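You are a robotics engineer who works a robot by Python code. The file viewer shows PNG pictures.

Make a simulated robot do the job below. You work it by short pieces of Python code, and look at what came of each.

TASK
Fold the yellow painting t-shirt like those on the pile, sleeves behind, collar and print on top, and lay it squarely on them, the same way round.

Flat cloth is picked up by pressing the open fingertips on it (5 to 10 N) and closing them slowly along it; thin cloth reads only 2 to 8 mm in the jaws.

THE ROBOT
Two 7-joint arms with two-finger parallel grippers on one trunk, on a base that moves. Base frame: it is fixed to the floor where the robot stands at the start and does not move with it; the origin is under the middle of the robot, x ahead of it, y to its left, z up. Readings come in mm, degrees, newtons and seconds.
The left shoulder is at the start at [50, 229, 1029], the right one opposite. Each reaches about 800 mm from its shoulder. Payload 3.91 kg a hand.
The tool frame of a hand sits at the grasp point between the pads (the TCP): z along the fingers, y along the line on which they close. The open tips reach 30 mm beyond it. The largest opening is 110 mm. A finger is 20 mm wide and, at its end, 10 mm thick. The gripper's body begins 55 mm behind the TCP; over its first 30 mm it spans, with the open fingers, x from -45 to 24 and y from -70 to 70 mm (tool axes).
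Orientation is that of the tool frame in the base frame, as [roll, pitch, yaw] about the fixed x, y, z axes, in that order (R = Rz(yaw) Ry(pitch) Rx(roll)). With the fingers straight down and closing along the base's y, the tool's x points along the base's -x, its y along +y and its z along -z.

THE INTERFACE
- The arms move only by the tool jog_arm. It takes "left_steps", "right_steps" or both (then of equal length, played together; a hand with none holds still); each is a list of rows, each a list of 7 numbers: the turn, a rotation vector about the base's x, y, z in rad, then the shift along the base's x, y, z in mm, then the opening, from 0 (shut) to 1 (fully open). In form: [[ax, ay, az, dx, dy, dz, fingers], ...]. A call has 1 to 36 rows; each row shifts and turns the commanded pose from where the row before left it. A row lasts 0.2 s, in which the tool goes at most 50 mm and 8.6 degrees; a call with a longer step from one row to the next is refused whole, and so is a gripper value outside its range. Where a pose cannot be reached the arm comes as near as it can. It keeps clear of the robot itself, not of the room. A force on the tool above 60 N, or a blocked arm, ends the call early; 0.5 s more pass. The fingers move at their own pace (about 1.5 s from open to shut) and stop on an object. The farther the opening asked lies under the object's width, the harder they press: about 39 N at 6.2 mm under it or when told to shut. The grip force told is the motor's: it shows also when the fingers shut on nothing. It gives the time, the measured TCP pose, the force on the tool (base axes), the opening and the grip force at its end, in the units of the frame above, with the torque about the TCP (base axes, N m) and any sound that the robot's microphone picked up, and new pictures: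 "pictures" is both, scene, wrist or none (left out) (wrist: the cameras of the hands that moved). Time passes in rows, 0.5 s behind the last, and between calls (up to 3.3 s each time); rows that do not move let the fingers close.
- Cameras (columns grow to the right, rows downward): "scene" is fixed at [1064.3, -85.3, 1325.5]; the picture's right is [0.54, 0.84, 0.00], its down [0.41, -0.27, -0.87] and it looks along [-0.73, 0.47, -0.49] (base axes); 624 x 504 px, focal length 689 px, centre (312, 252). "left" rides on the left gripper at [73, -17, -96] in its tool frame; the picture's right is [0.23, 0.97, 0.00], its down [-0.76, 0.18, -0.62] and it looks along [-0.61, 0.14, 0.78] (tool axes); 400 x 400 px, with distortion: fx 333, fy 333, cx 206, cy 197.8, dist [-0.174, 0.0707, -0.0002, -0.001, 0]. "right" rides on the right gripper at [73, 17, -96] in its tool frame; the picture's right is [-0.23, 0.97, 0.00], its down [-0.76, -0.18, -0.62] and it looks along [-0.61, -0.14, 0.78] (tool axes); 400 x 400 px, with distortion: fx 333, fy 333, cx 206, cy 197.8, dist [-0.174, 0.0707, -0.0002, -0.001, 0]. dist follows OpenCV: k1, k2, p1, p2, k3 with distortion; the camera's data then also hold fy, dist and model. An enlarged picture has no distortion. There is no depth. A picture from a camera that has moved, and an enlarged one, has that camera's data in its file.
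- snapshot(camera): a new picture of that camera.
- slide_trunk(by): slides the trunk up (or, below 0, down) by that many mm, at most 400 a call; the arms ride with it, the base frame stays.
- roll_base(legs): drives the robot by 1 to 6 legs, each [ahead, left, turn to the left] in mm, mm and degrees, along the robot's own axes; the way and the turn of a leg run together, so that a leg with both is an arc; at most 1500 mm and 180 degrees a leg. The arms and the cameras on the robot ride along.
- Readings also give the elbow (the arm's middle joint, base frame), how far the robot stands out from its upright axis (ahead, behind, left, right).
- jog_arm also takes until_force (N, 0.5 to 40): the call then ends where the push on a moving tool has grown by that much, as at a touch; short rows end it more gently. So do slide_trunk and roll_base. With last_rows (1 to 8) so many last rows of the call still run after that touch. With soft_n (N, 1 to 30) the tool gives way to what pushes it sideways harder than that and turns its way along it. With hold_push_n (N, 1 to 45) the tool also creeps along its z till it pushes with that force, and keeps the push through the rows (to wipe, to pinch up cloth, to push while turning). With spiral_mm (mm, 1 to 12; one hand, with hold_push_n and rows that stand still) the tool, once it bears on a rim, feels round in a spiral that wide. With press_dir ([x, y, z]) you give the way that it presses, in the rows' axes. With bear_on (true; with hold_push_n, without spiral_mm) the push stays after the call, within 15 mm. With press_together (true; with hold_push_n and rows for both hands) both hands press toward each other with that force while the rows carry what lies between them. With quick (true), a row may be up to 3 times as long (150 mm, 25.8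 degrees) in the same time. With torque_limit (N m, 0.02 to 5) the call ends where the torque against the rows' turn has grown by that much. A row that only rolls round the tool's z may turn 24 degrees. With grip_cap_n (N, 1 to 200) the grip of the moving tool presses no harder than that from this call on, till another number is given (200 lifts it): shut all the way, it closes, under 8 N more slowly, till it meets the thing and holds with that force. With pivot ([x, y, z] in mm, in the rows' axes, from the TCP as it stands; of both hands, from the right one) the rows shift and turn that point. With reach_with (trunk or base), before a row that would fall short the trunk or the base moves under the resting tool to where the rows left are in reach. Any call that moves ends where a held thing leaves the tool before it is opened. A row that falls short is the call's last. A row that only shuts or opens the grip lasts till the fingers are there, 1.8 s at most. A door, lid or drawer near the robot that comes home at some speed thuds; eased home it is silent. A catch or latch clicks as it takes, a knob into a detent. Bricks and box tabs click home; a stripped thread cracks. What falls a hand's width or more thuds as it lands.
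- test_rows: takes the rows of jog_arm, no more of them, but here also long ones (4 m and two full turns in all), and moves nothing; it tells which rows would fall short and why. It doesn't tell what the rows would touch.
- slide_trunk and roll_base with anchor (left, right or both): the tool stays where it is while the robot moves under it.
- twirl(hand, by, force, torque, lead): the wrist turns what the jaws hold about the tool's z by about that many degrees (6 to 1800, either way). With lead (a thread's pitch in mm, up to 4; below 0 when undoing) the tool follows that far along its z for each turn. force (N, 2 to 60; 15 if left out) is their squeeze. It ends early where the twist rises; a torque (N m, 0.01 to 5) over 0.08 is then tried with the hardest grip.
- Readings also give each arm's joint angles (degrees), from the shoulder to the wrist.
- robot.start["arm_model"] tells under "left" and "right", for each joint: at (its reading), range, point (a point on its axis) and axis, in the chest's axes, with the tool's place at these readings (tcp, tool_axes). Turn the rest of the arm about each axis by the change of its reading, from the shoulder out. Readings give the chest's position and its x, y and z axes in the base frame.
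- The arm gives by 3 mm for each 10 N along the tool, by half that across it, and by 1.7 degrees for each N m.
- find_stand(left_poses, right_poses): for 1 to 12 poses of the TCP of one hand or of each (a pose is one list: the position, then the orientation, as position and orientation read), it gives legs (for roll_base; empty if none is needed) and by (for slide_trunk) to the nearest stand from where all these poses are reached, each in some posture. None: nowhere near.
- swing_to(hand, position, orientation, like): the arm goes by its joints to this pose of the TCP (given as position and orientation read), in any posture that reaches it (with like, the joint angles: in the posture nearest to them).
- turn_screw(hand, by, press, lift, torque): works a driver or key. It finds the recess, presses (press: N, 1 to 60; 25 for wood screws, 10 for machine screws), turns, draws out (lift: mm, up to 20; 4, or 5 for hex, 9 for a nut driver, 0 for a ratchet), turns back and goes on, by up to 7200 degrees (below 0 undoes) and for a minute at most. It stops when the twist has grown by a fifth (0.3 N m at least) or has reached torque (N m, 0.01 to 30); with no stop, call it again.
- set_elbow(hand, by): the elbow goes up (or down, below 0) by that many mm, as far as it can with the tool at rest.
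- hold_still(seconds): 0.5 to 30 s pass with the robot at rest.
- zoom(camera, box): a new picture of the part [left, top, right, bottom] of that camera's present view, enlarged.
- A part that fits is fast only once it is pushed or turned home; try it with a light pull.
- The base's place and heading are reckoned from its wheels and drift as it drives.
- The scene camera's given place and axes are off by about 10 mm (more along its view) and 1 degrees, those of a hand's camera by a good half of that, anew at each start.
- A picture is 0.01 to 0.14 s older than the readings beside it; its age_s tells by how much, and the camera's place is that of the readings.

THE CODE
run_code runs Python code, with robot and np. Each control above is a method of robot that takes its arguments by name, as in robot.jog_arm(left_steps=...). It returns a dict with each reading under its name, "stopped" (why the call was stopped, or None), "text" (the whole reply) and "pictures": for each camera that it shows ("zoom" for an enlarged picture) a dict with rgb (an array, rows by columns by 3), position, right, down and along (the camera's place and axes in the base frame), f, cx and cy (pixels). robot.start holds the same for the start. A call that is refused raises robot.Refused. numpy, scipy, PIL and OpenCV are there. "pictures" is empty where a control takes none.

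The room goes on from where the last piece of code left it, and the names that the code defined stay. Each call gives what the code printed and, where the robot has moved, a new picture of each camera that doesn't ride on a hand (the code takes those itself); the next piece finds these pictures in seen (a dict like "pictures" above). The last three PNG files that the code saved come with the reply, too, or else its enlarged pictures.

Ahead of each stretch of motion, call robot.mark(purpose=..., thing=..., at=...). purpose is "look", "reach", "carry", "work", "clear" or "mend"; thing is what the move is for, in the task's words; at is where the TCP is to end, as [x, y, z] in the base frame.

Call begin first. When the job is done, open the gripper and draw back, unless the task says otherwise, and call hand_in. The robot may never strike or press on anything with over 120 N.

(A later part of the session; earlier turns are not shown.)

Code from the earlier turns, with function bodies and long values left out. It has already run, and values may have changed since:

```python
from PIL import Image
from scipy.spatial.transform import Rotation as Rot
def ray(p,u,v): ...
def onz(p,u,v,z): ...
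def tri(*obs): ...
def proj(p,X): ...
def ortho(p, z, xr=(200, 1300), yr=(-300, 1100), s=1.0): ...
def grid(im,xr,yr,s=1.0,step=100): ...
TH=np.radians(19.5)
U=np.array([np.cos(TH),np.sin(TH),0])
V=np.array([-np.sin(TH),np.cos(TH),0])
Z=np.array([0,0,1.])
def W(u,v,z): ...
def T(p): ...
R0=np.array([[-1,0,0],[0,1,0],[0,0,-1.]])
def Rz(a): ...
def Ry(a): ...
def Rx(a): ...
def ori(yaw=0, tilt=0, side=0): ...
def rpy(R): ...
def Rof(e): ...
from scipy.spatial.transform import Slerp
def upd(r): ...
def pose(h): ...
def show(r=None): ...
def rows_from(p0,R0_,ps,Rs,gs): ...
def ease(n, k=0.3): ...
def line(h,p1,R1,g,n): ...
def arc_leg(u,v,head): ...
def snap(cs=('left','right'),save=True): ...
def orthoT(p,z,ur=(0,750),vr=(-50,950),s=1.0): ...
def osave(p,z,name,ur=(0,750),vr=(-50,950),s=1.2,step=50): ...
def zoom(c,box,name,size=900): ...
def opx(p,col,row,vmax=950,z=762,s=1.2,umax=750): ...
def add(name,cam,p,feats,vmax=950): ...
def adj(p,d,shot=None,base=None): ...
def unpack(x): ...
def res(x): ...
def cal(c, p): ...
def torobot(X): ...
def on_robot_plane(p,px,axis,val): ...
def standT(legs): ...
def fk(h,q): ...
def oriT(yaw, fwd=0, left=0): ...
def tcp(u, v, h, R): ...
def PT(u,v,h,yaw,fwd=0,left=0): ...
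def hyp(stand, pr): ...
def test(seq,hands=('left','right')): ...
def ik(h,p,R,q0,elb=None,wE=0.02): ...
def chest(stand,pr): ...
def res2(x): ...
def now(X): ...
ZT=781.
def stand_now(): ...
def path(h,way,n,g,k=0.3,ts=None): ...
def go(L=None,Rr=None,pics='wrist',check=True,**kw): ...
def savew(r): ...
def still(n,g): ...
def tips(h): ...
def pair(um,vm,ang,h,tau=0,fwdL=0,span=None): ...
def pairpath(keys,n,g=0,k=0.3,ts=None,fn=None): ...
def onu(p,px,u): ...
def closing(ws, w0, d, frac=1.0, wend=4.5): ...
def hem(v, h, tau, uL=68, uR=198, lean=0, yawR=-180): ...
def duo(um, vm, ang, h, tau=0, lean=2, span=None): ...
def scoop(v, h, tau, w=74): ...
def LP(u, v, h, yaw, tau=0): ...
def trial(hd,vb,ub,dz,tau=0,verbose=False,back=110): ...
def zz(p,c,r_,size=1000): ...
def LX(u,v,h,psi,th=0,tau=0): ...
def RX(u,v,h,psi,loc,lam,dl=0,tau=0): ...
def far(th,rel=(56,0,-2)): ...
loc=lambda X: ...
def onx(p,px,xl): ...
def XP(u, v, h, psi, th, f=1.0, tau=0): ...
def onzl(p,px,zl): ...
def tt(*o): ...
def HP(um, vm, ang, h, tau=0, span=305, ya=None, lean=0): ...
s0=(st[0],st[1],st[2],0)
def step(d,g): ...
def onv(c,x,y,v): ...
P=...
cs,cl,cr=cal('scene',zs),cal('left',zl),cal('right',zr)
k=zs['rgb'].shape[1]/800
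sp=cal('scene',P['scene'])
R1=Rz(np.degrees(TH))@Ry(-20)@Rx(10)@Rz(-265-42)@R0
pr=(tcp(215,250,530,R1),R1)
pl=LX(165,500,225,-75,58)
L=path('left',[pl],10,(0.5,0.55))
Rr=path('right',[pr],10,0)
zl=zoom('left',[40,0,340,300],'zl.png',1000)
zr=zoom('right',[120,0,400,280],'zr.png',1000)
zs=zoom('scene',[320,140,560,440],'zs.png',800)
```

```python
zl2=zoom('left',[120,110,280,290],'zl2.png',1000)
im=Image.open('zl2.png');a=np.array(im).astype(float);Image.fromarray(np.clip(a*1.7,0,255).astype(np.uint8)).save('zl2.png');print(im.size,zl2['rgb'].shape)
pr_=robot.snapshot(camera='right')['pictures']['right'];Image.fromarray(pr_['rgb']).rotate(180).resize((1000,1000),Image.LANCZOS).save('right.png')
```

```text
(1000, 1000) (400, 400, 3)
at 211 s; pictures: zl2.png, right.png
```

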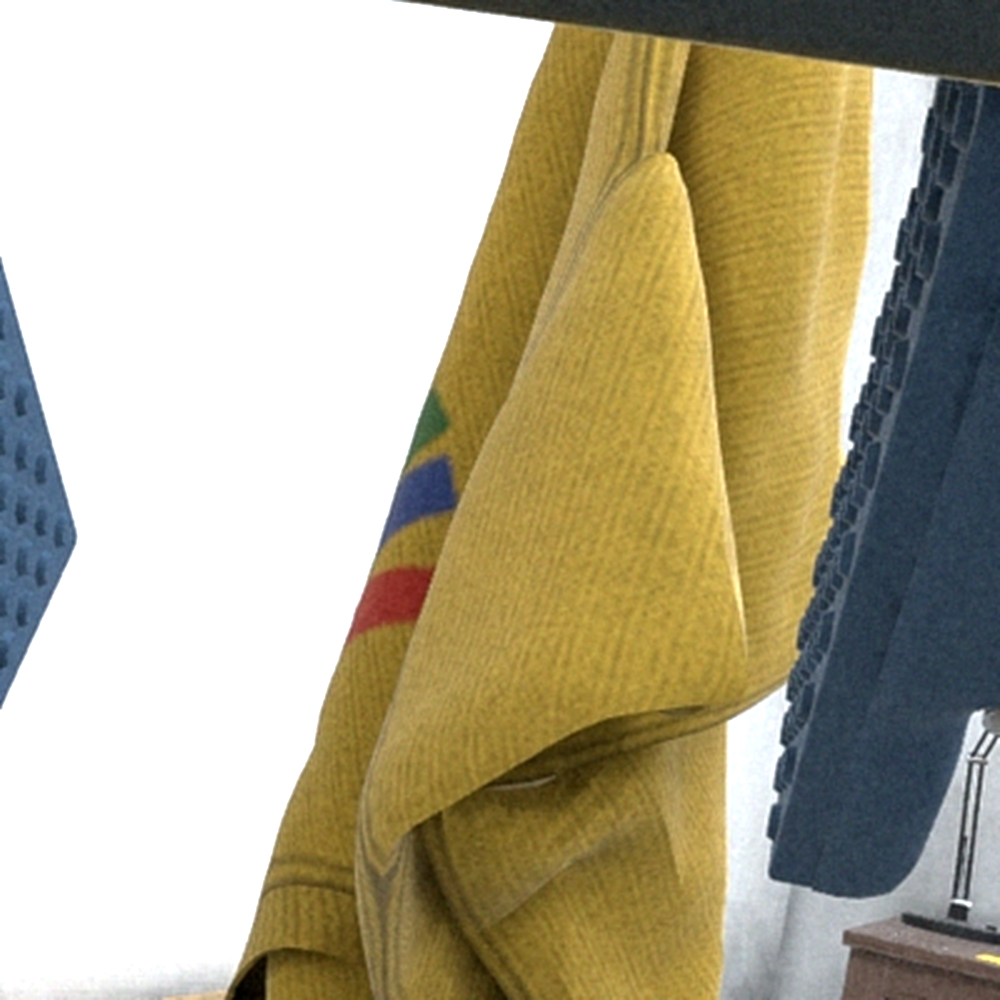

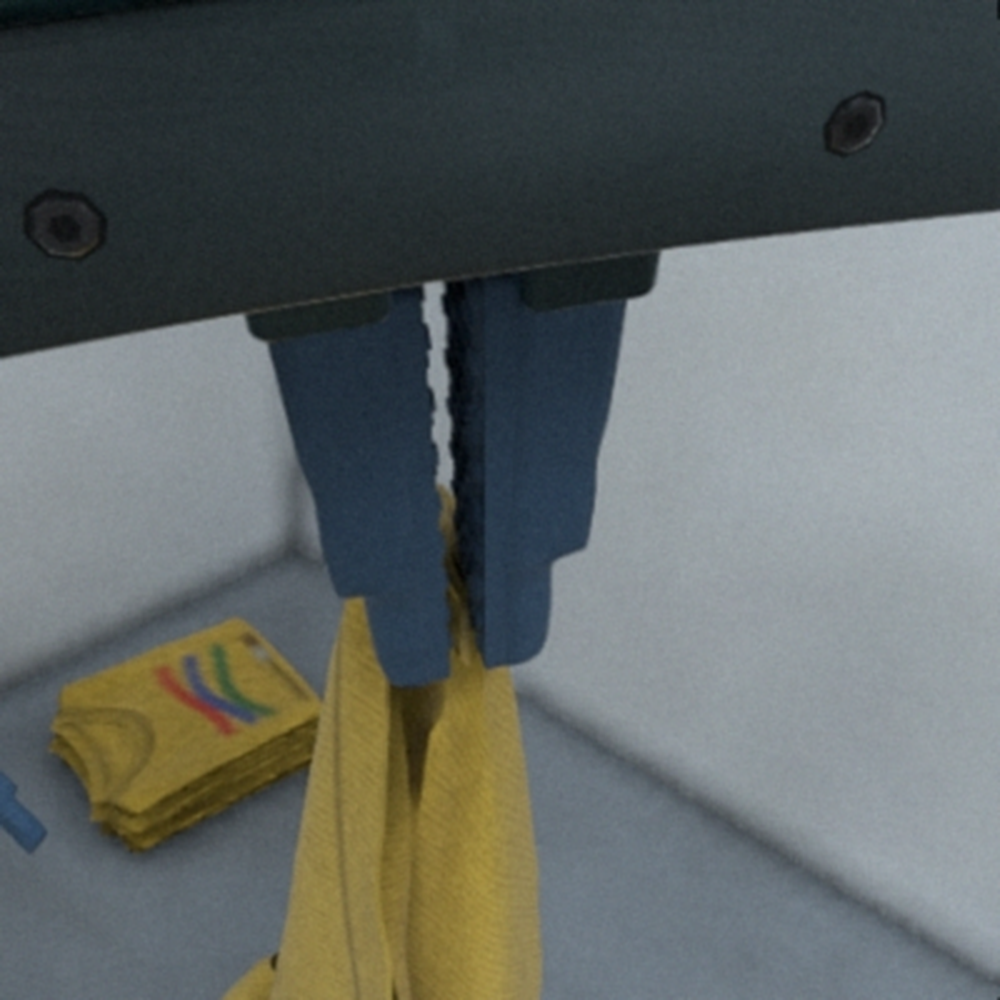

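```python
cl,cl2,cr,cs=cal('left',zl),cal('left',zl2),cal('right',zr),cal('scene',zs)
print('underarm',tt((cl2,*zz(zl2,665,155)),(cr,*zz(zr,408,910))))
k=zs['rgb'].shape[1]/800
print('collar tip',tt((cs,525*k,552*k),(cl,*zz(zl,272,725))))
for v in (320,340,360,380,400):
    print(v,'tip',onv(cl2,*zz(zl2,745,690),v),'shoulder',onv(cl2,*zz(zl2,385,870),v),'underarm',onv(cl2,*zz(zl2,665,155),v))
print(T(cl['position'])-[0,0,ZT])
for h in (200,230,260): print(h,T(onz(cr,*zz(zr,318,998),ZT+h)))
```

```text
underarm (array([216.1, 317.1, 337. ]), [4.4, 4.4])
collar tip (array([306.8, 270.4, 101.1]), [6.5, 6.5])
320 tip [178.  320.  235.9] shoulder [240.  320.  190.4] underarm [211.1 320.  333.4]
340 tip [173.3 340.  235.3] shoulder [231.4 340.  192.7] underarm [204.3 340.  326.7]
360 tip [168.6 360.  234.8] shoulder [222.8 360.  194.9] underarm [197.5 360.  320. ]
380 tip [163.9 380.  234.2] shoulder [214.2 380.  197.2] underarm [190.8 380.  313.3]
400 tip [159.2 400.  233.6] shoulder [205.6 400.  199.5] underarm [184.  400.  306.6]
[103.1 638.8 226.5]
200 [224.4 384.4 981. ]
230 [ 217.7  369.9 1011. ]
260 [ 210.9  355.5 1041. ]
at 211 s; pictures: none, as the robot has not moved
```

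```python
pl=LX(152,392,272,-62,60)
robot.mark(purpose='mend',thing='sleeve of the yellow painting t-shirt',at=[float(x) for x in pl[0]])
r=go(path('left',[pl],6,(0.55,0.6)),None,pics='wrist')
zlb=zoom('left',[40,0,340,300],'zl.png',1000)
im=Image.open('zl.png');Image.fromarray(np.clip(np.array(im)*1.5,0,255).astype(np.uint8)).save('zl.png')
zr=zoom('right',[200,0,400,200],'zr.png',800)
```

```text
NOT RUN: left hand would fall short: row 5, 6 (row 5: joint 4 at its end (1 is at the shoulder); short by 17.0 mm and 2.0 degrees; the last pose is in reach with the trunk moved by -100.0 mm; with reach_with the robot looks for a place from which the rows are in reach)
at 211 s; pictures: scene, zl.png, zr.png
```

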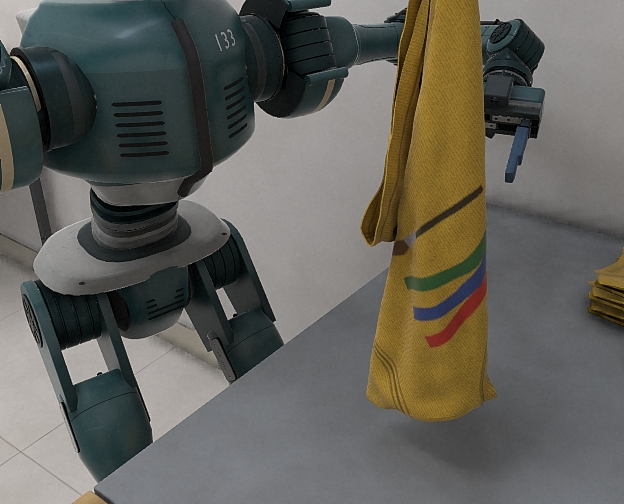

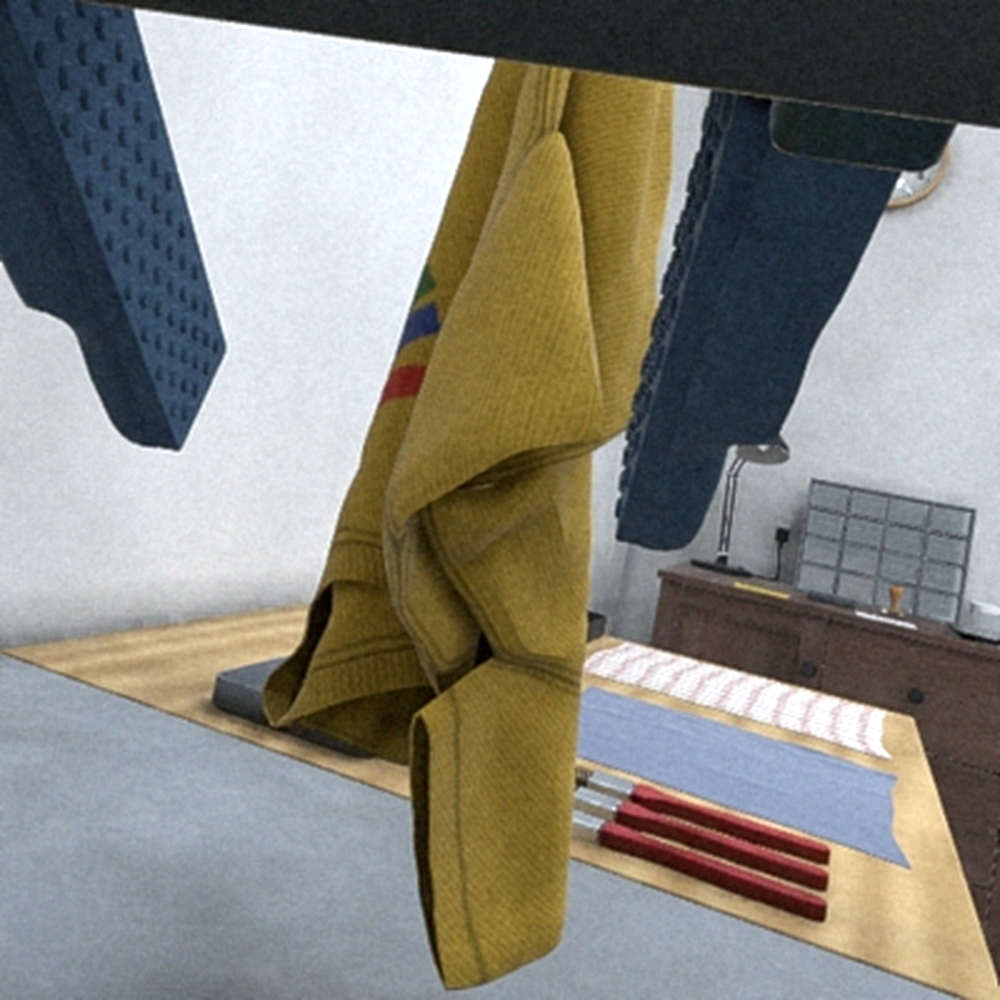

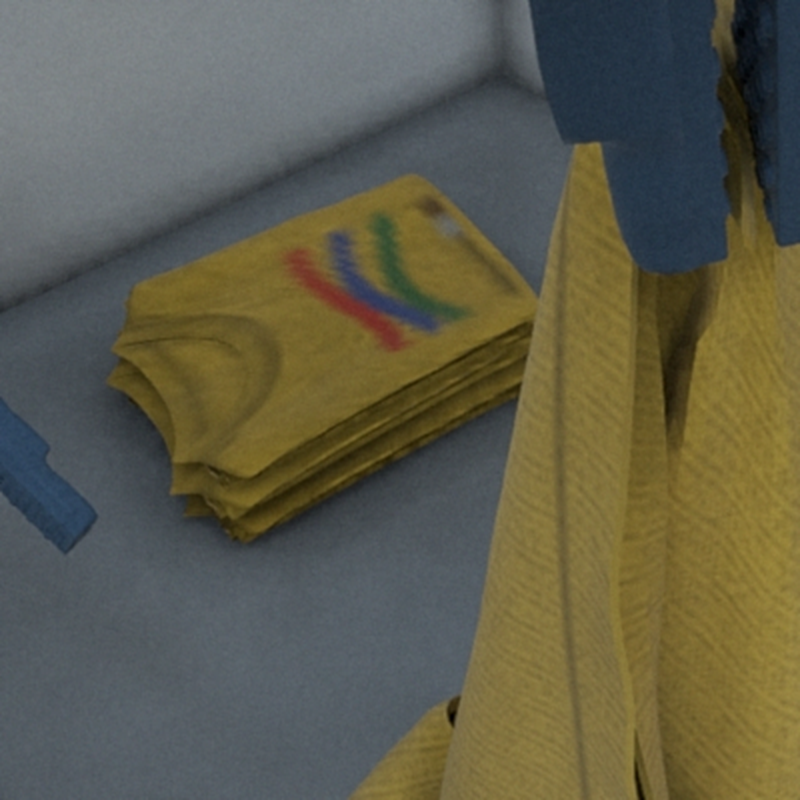

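```python
for du in (0,40,70):
  for psi,th in ((-62,60),(-62,45),(-70,50),(-75,55)):
    d=np.array([np.cos(np.radians(psi))*np.sin(np.radians(th)),np.sin(np.radians(psi))*np.sin(np.radians(th)),-np.cos(np.radians(th))])
    g=np.array([170+du,355,252.])+32*d;a=g-75*d
    pr=(tcp(215+du,250,530,R1),R1)
    print(du,psi,th,test([(s0,LX(*a,psi,th),pr),(s0,LX(*g,psi,th),pr)])[:150])
```

```text
0 -62 60 left hand would fall short: row 1, 2 (row 1: joint 4 at its end (1 is at the shoulder); short by 30.0 mm and 3.0 degrees; another posture of the arm r
0 -62 45 every row is in reach
0 -70 50 every row is in reach
0 -75 55 every row is in reach
40 -62 60 every row is in reach
40 -62 45 every row is in reach
40 -70 50 every row is in reach
40 -75 55 every row is in reach
70 -62 60 right hand would fall short: row 1, 2 (row 1: the arm is stretched; short by 10.0 mm and 0.0 degrees; the last pose is in reach with the trunk moved b
70 -62 45 right hand would fall short: row 1, 2 (row 1: the arm is stretched; short by 9.0 mm and 0.0 degrees; the last pose is in reach with the trunk moved by
70 -70 50 right hand would fall short: row 1, 2 (row 1: the arm is stretched; short by 10.0 mm and 0.0 degrees; the last pose is in reach with the trunk moved b
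70 -75 55 right hand would fall short: row 1, 2 (row 1: the arm is stretched; short by 10.0 mm and 0.0 degrees; the last pose is in reach with the trunk moved b
at 211 s; pictures: scene
```

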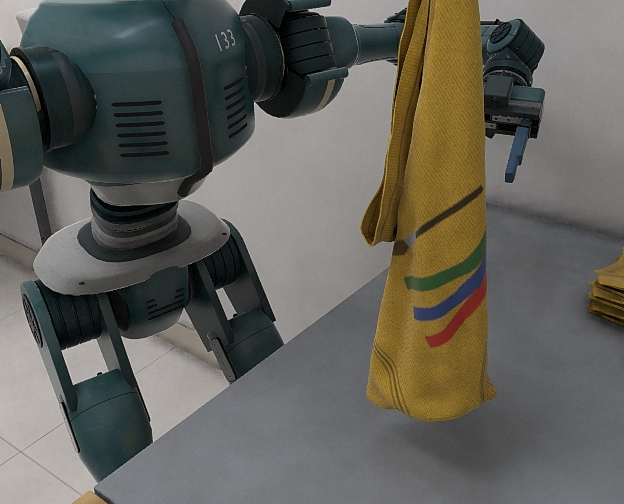

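```python
psi,th=-66,50
d=np.array([np.cos(np.radians(psi))*np.sin(np.radians(th)),np.sin(np.radians(psi))*np.sin(np.radians(th)),-np.cos(np.radians(th))])
g=np.array([170,355,252.])+32*d;a=g-70*d;print(g,a)
pl=LX(*a,psi,th)
robot.mark(purpose='mend',thing='sleeve of the yellow painting t-shirt',at=[float(x) for x in pl[0]])
r=go(path('left',[pl],6,(0.55,0.6)),None,pics='wrist')
zlb=zoom('left',[40,0,340,300],'zl.png',1000)
im=Image.open('zl.png');Image.fromarray(np.clip(np.array(im)*1.5,0,255).astype(np.uint8)).save('zl.png')
zr=zoom('right',[200,0,400,200],'zr.png',800)
```

```text
[180.  332.6 231.4] [158.2 381.6 276.4]
stopped: None t 213.0
left T [ 148.3  402.1 1076.7] rpy [179.5  50.1 133.1] F [0.3, 0.5, -0.6] w 64.8 g 0.1 elbowT [ -21.8  807.5 1136.9] q [112.4, 84.0, -92.1, 141.0, 101.4, -50.9, 7.2]
right T [ 205.2  244.5 1339.1] rpy [-169.    19.6 -103.7] F [0.6, 0.5, -0.2] w 3.8 g 33.0 elbowT [ -67.8   48.4 1373.1] q [146.3, 1.0, -105.6, 50.5, -41.7, 93.3, 164.5]
base [191.1, 213.7, 5.7] [-236.5  308.3    0. ] chest [188.5, 213.4, 1117.6] out [490.0, 300.0, 600.0, 300.0]
["left joints allow a turn about the tool's z of: [180.0, -160.0]"]
at 213 s; pictures: scene, zl.png, zr.png
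```

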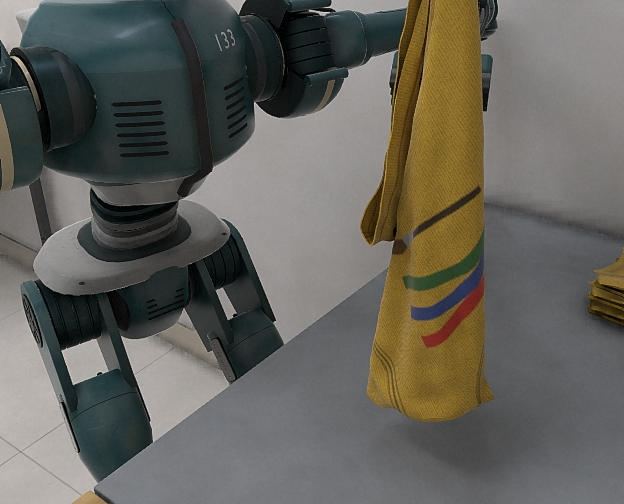

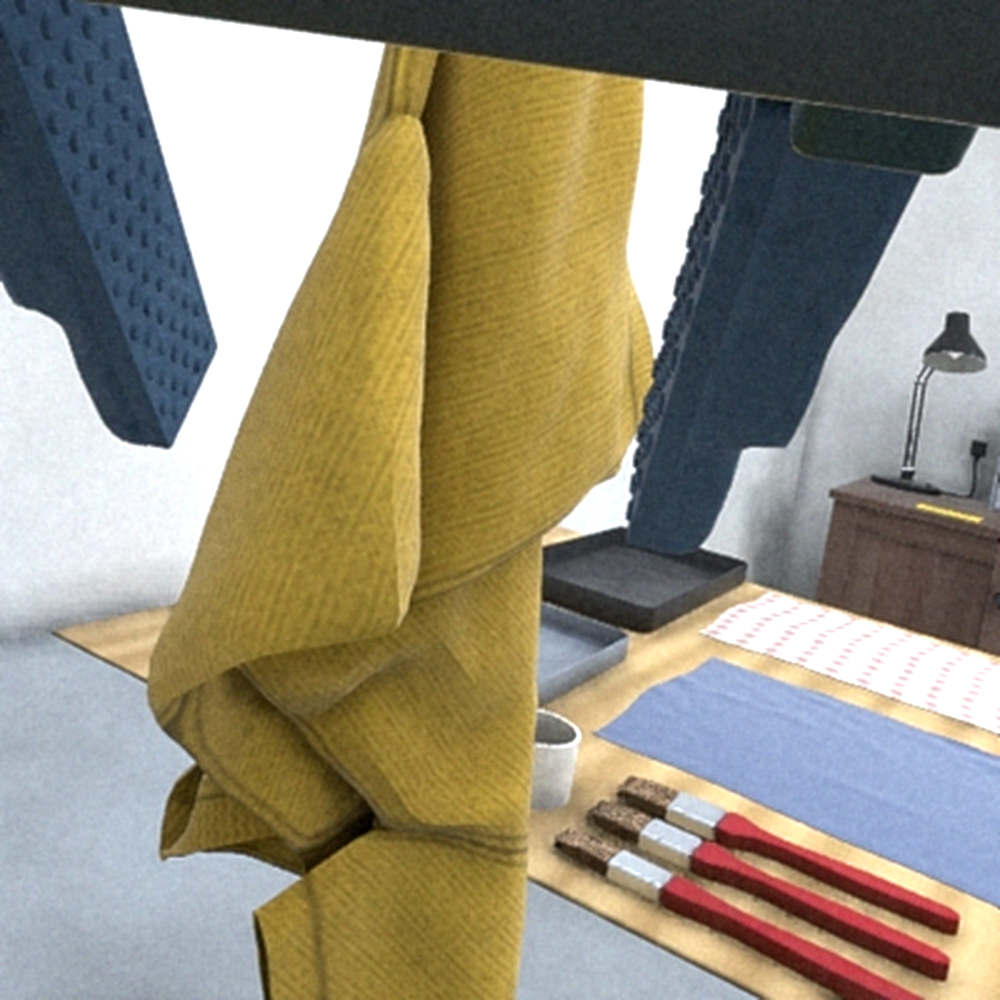

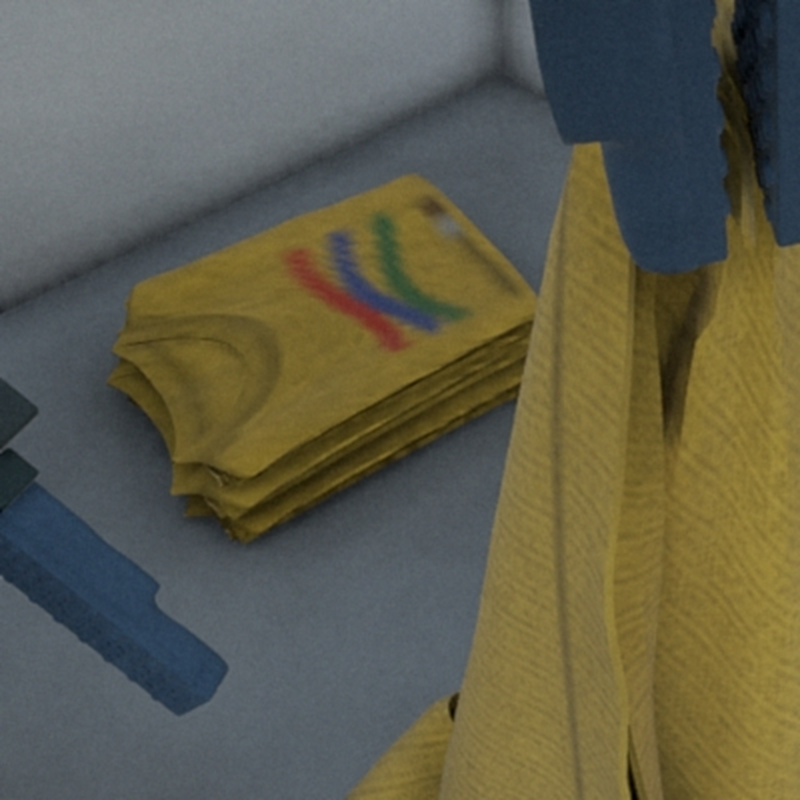

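```python
clb=cal('left',zlb)
print('tip',tt((cl2,*zz(zl2,742,695)),(clb,*zz(zlb,400,620))))
print('shoulder',tt((cl2,*zz(zl2,385,870)),(clb,*zz(zlb,162,722))))
print('under',tt((cl2,*zz(zl2,668,153)),(clb,*zz(zlb,412,115))))
print('cuffL bottom',tt((cl,*zz(zl,415,716)),(clb,*zz(zlb,255,912))))
print(tips('left'))
```

```text
tip (array([173.5, 346.4, 235.5]), [1.8, 1.8])
shoulder (array([230.4, 345.5, 194.5]), [1.8, 1.8])
under (array([212.7, 315.2, 336.6]), [1.2, 1.2])
cuffL bottom (array([231.4, 300. , 130.6]), [1.8, 1.8])
[157.8 381.2 276.5]
at 213 s; pictures: none, as the robot has not moved
```

```python
def dvec(psi,th): return np.array([np.cos(np.radians(psi))*np.sin(np.radians(th)),np.sin(np.radians(psi))*np.sin(np.radians(th)),-np.cos(np.radians(th))])
g=np.array([203,331,232.])
for psi,th in ((-35,38),(-40,35),(-42,38),(-45,35)):
    d=dvec(psi,th);a=g-np.array([45,-28,-30.])
    L=path('left',[LX(*a,psi-4,th+2),LX(*g,psi,th)],8,0.6)
    t=robot.test_rows(left_steps=L)['text'];print(psi,th,t[:120])
    if 'every row' in t: break
robot.mark(purpose='mend',thing='sleeve of the yellow painting t-shirt',at=[float(x) for x in LX(*g,psi,th)[0]])
r=go(L,None,pics='wrist')
zlb=zoom('left',[40,0,340,300],'zl.png',1000)
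im=Image.open('zl.png');Image.fromarray(np.clip(np.array(im)*1.3,0,255).astype(np.uint8)).save('zl.png')
```

```text
-35 38 left hand would fall short: row 3, 4 (row 3: joint 4 at its end (1 is at the shoulder); short by 7.0 mm and 6.0 degrees;
-40 35 every row is in reach
stopped: None t 215.1
left T [ 190.4  342.6 1037.2] rpy [-180.    35.1  159.4] F [0.1, 0.3, -0.2] w 64.8 g 0.0 elbowT [  93.2  712.9 1193.9] q [113.7, 54.3, -98.5, 133.4, 78.5, -67.5, 57.1]
right T [ 205.2  244.8 1339.2] rpy [-169.    19.6 -103.7] F [0.9, 0.3, -0.7] w 3.8 g 33.1 elbowT [ -67.8   48.4 1373.1] q [146.3, 1.0, -105.6, 50.5, -41.7, 93.3, 164.5]
base [191.1, 213.7, 5.7] [-236.5  308.3    0. ] chest [188.4, 213.5, 1117.6] out [490.0, 300.0, 530.0, 300.0]
["left joints allow a turn about the tool's z of: [230.0, -110.0]"]
at 215 s; pictures: scene, zl.png
```

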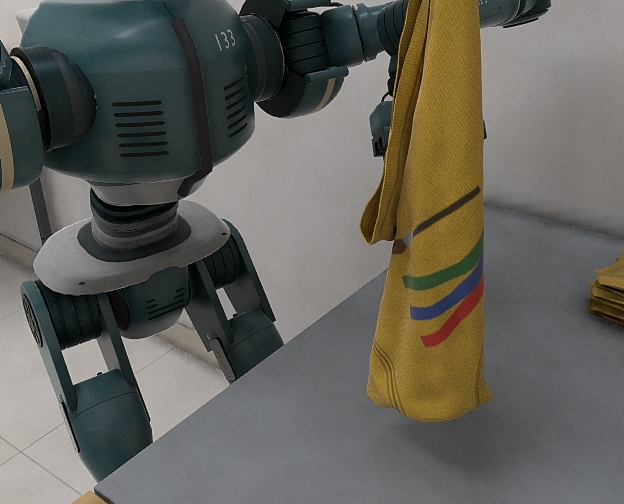

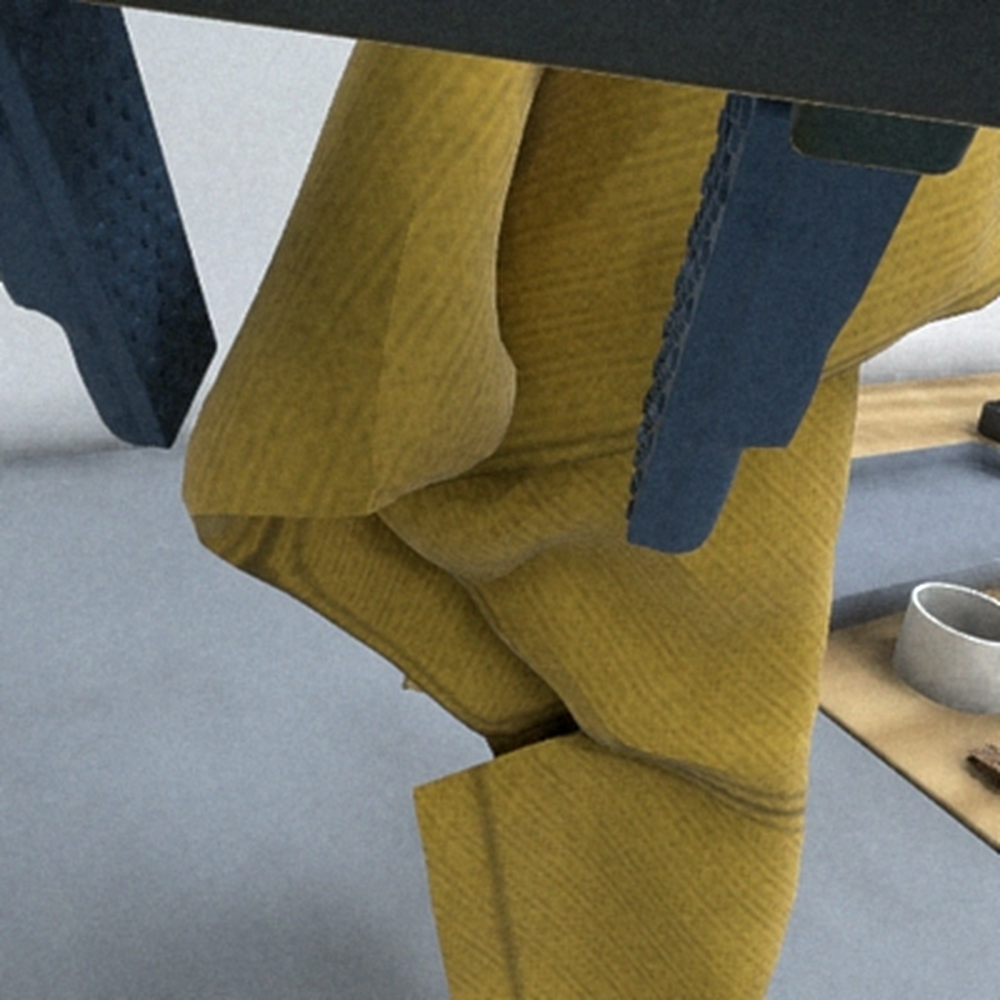

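```python
robot.mark(purpose='mend',thing='sleeve of the yellow painting t-shirt',at=[float(x) for x in pose('left')[0]])
r=go(still(1,0),None,pics='wrist',grip_cap_n=30)
zlb=zoom('left',[40,0,340,300],'zl.png',1000)
im=Image.open('zl.png');Image.fromarray(np.clip(np.array(im)*1.3,0,255).astype(np.uint8)).save('zl.png')
```

```text
stopped: None t 217.2
left T [ 190.2  342.1 1037. ] rpy [-180.    35.1  159.4] F [0.1, 0.2, -0.3] w 3.8 g 39.0 elbowT [  93.2  712.9 1193.9] q [113.6, 54.2, -98.5, 133.4, 78.5, -67.5, 57.2]
right T [ 205.3  244.5 1339.1] rpy [-169.    19.6 -103.7] F [0.8, 0.4, -0.8] w 3.8 g 32.7 elbowT [ -67.8   48.4 1373.1] q [146.3, 1.0, -105.6, 50.5, -41.7, 93.3, 164.5]
base [191.1, 213.7, 5.7] [-236.5  308.3    0. ] chest [188.5, 213.4, 1117.6] out [490.0, 300.0, 530.0, 300.0]
["left joints allow a turn about the tool's z of: [230.0, -110.0]"]
at 217 s; pictures: scene, zl.png
```

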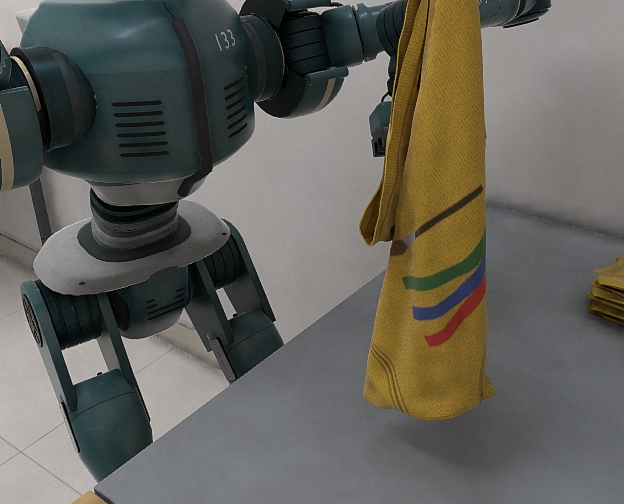

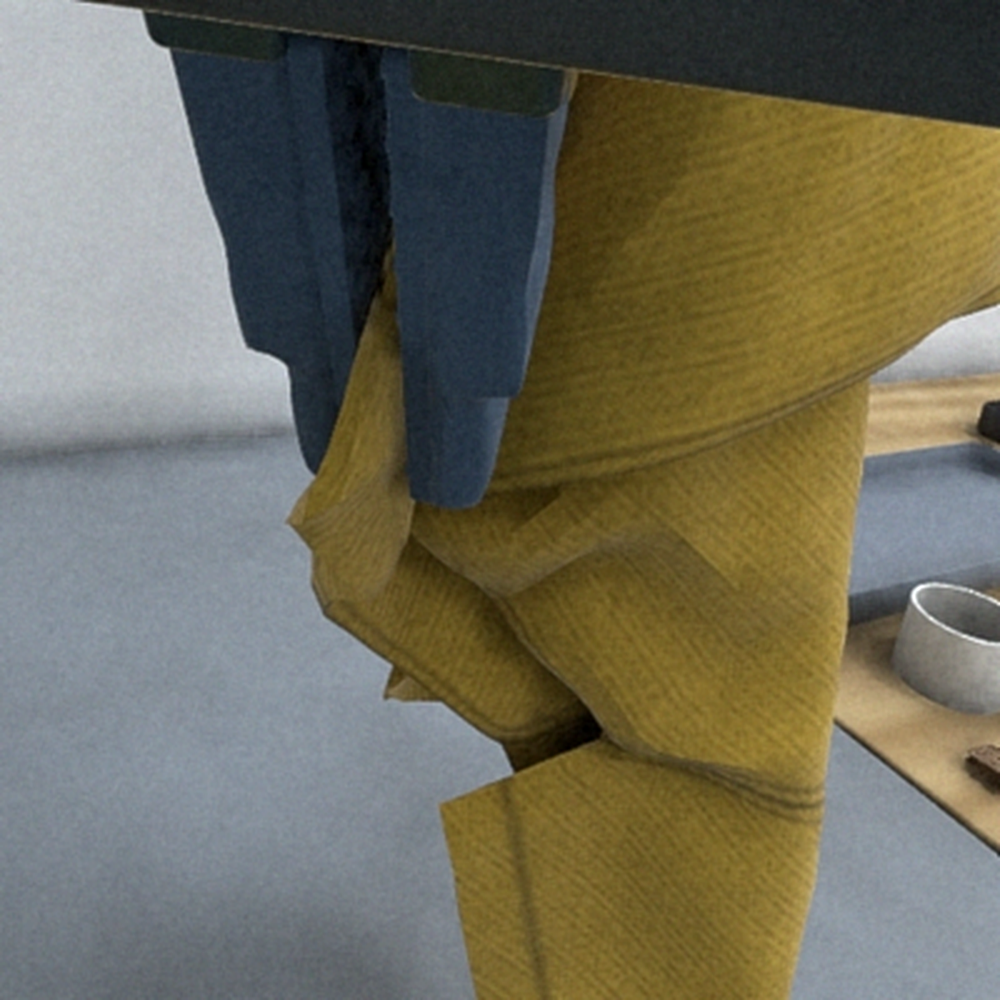

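```python
def SP(um,vm,ang,h,span=330,du=0,dh=50,tau=0,th=-20,thR=0):
    # side hang: left hand on the sleeve (du ahead of, dh above the right hand's line), right hand on the hem corner at height h
    c,s=np.cos(np.radians(ang)),np.sin(np.radians(ang));B=Rz(np.degrees(TH)+ang)@Ry(-tau)
    RL=B@Rx(-th)@Rz(-90)@R0;RR=B@Rx(thR)@Rz(-270)@R0
    return [(tcp(um-s*span/2+c*du,vm+c*span/2+s*du,h+dh,RL),RL),(tcp(um+s*span/2,vm-c*span/2,h,RR),RR)]
for p,R in SP(70,300,-13.8,440,th=-20,thR=10,tau=15): print(T(p),[round(float(R[:,2]@x),2) for x in (U,V,Z)])
sA=(-170,290,0,0)
for tau in (10,25):
  for th in (-10,-25):
    print(tau,th,test([(s0,*SP(110,290,-13.8,440,320,0,40,tau,th)),(sA,*SP(165,345,0,440,340,0,45,tau,th)),(sA,*SP(260,345,0,250,345,20,45,tau/2,th)),(sA,*SP(380,345,0,60,345,35,35,tau/2,th)),(sA,*SP(260,345,0,20,345,-45,0,0,th))])[:300])
```

```text
[  99.8  452.  1298.2] [0.32, 0.27, -0.91]
[  22.   136.5 1249.5] [0.29, 0.11, -0.95]
10 -10 every row is in reach
10 -25 every row is in reach
25 -10 every row is in reach
25 -25 every row is in reach
at 219 s; pictures: scene
```

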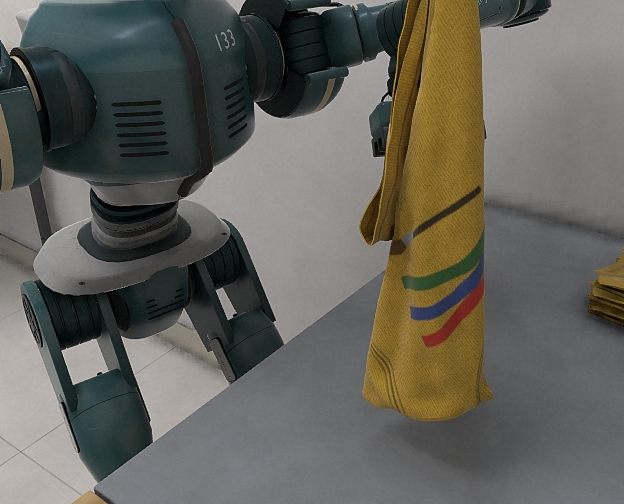

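```python
pl,pr=SP(110,290,-13.8,445,312,0,40,12,-22)
mid=LX(170,430,390,-75,10)
Rm=Slerp([0,1],Rot.from_matrix([pose('right')[1],pr[1]]))(0.5).as_matrix()
L=path('left',[mid,pl],15,0,ts=[0,0.5,1]);Rr=path('right',[(tcp(150,190,503,Rm),Rm),pr],15,0,ts=[0,0.5,1])
robot.mark(purpose='mend',thing='yellow painting t-shirt',at=[float(x) for x in pl[0]])
r=go(L,Rr,pics='wrist')
P=snap(('left','right','scene'))
```

```text
stopped: None t 222.2
left T [ 139.5  432.5 1294. ] rpy [167.1 -21.4 100.6] F [0.1, 0.0, -0.6] w 3.8 g 38.9 elbowT [ -15.2  639.7 1376.9] q [162.1, 31.0, -114.7, 95.1, 126.3, -115.1, -38.4]
right T [  66.8  140.  1255.4] rpy [-168.2    0.   -84.3] F [1.0, 0.4, -0.1] w 3.8 g 32.2 elbowT [-152.2  -79.7 1370.9] q [155.2, 28.3, -106.2, 98.3, -43.0, 95.6, 156.0]
base [191.1, 213.7, 5.7] [-236.5  308.3    0. ] chest [188.2, 213.7, 1117.4] out [380.0, 300.0, 440.0, 430.0]
["left joints allow a turn about the tool's z of: [130.0, -210.0]", "right joints allow a turn about the tool's z of: [20.0, -340.0]"]
at 223 s; pictures: scene, left.png, right.png, scene.png
```

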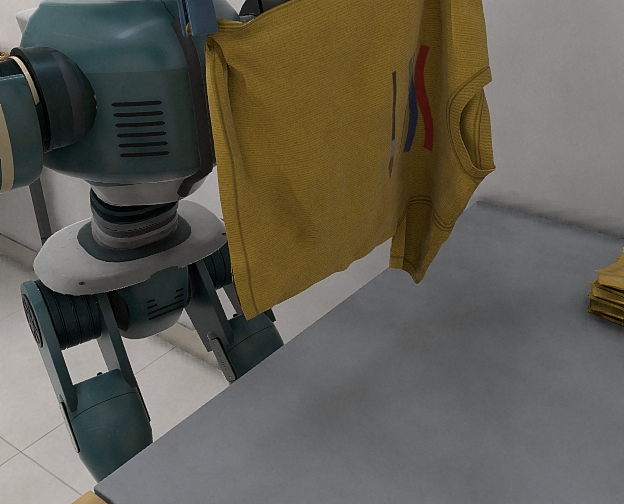

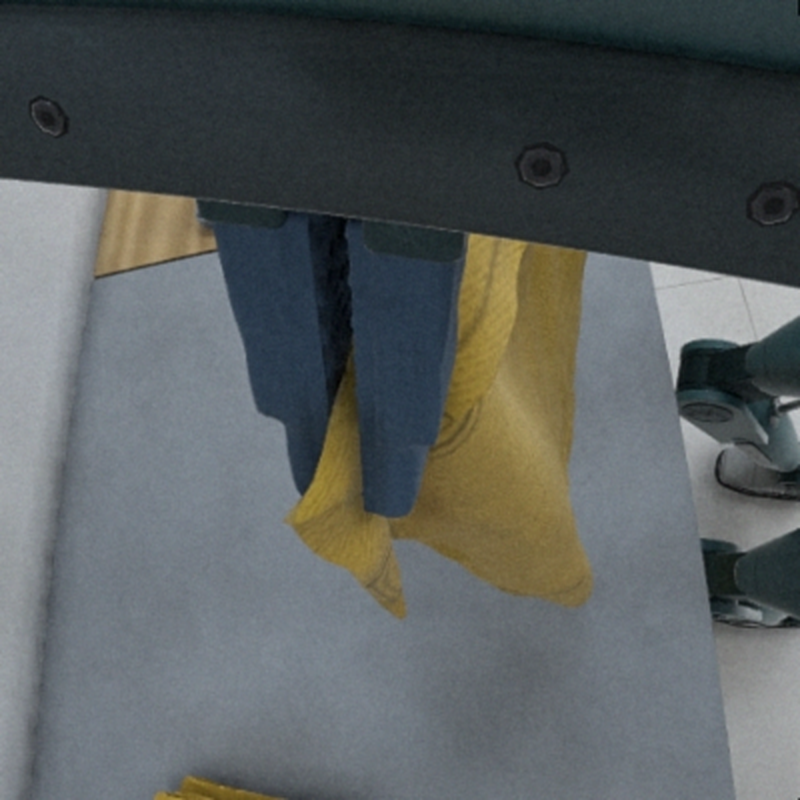

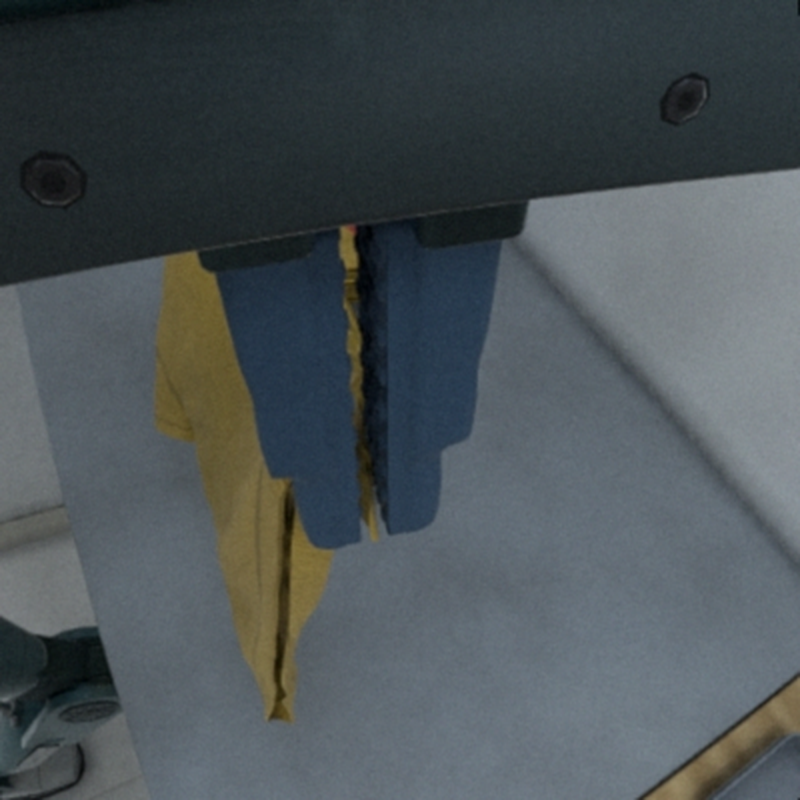

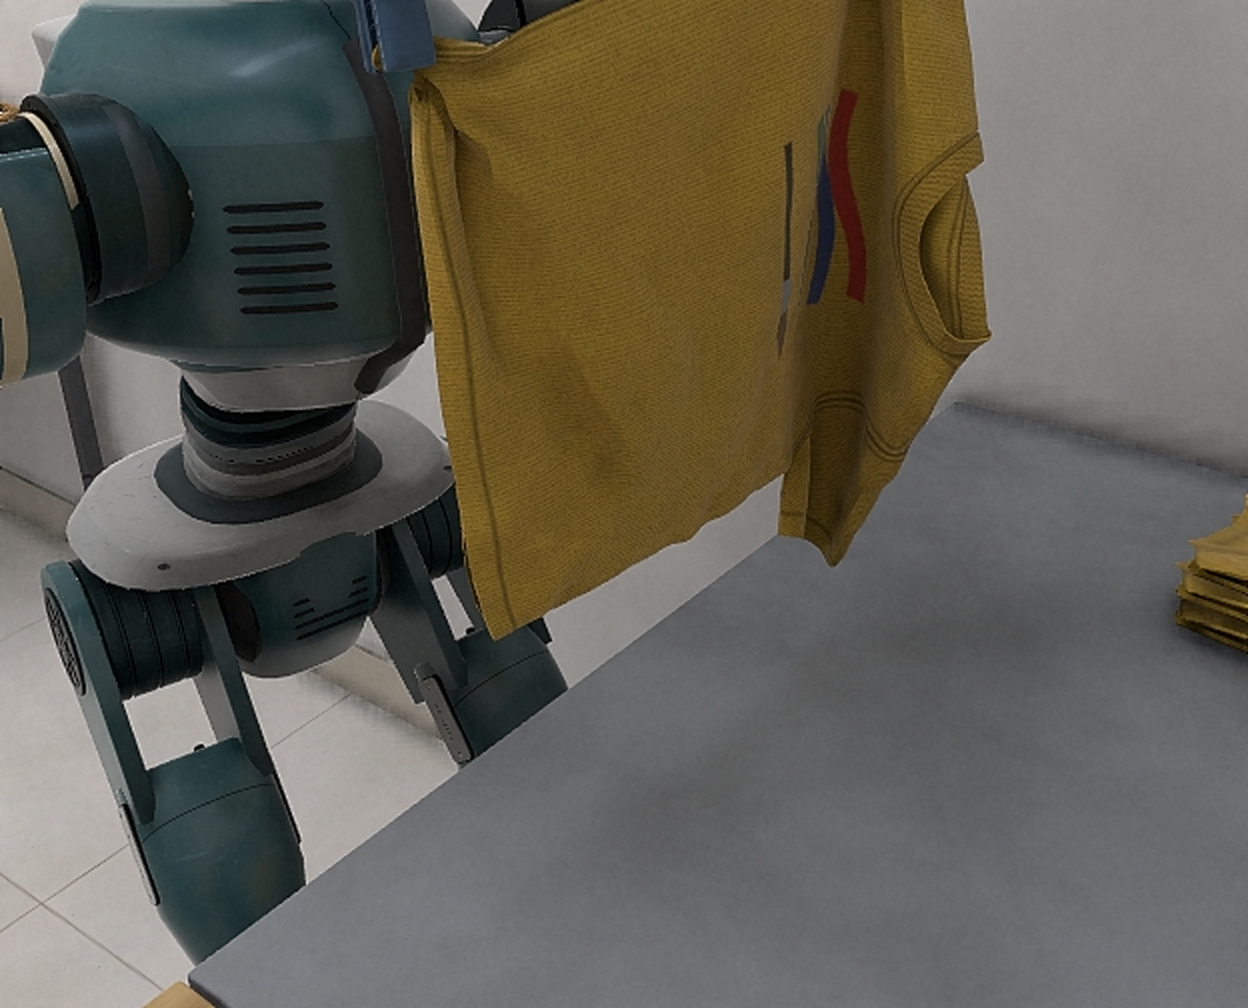

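```python
e=np.cos(np.radians(-13.8))*V-np.sin(np.radians(-13.8))*U
robot.mark(purpose='mend',thing='yellow painting t-shirt',at=[float(x) for x in pose('left')[0]+35*e])
r=go([step(5*e+0.7*Z,0)]*7,None,pics='wrist',until_force=2.5)
P=snap(('left','right','scene'))
```

```text
stopped: stopped in row 7 (left hand): the force on the tool changed by as much as was asked; the commanded pose now lies on the row's line, as far along as the tool got t 225.6
left T [ 147.2  465.5 1298.4] rpy [167.1 -21.4 100.7] F [0.3, -2.2, -1.1] w 3.8 g 38.9 elbowT [ -27.   660.9 1371. ] q [165.3, 34.7, -119.1, 95.7, 124.6, -115.2, -43.6]
right T [  66.7  140.9 1255.7] rpy [-168.2    0.1  -84.3] F [0.4, 2.2, 0.4] w 3.8 g 32.3 elbowT [-152.2  -79.7 1370.9] q [155.3, 28.2, -106.1, 98.2, -42.9, 95.6, 156.0]
base [191.1, 213.7, 5.7] [-236.5  308.3    0. ] chest [188.2, 213.7, 1117.1] out [380.0, 300.0, 460.0, 420.0]
["left joints allow a turn about the tool's z of: [120.0, -210.0]", "stopped in row 7 (left hand): the force on the tool changed by as much as was asked; the commanded pose now lies on the row's line, as far along as the tool got"]
at 227 s; pictures: scene, left.png, right.png, scene.png
```

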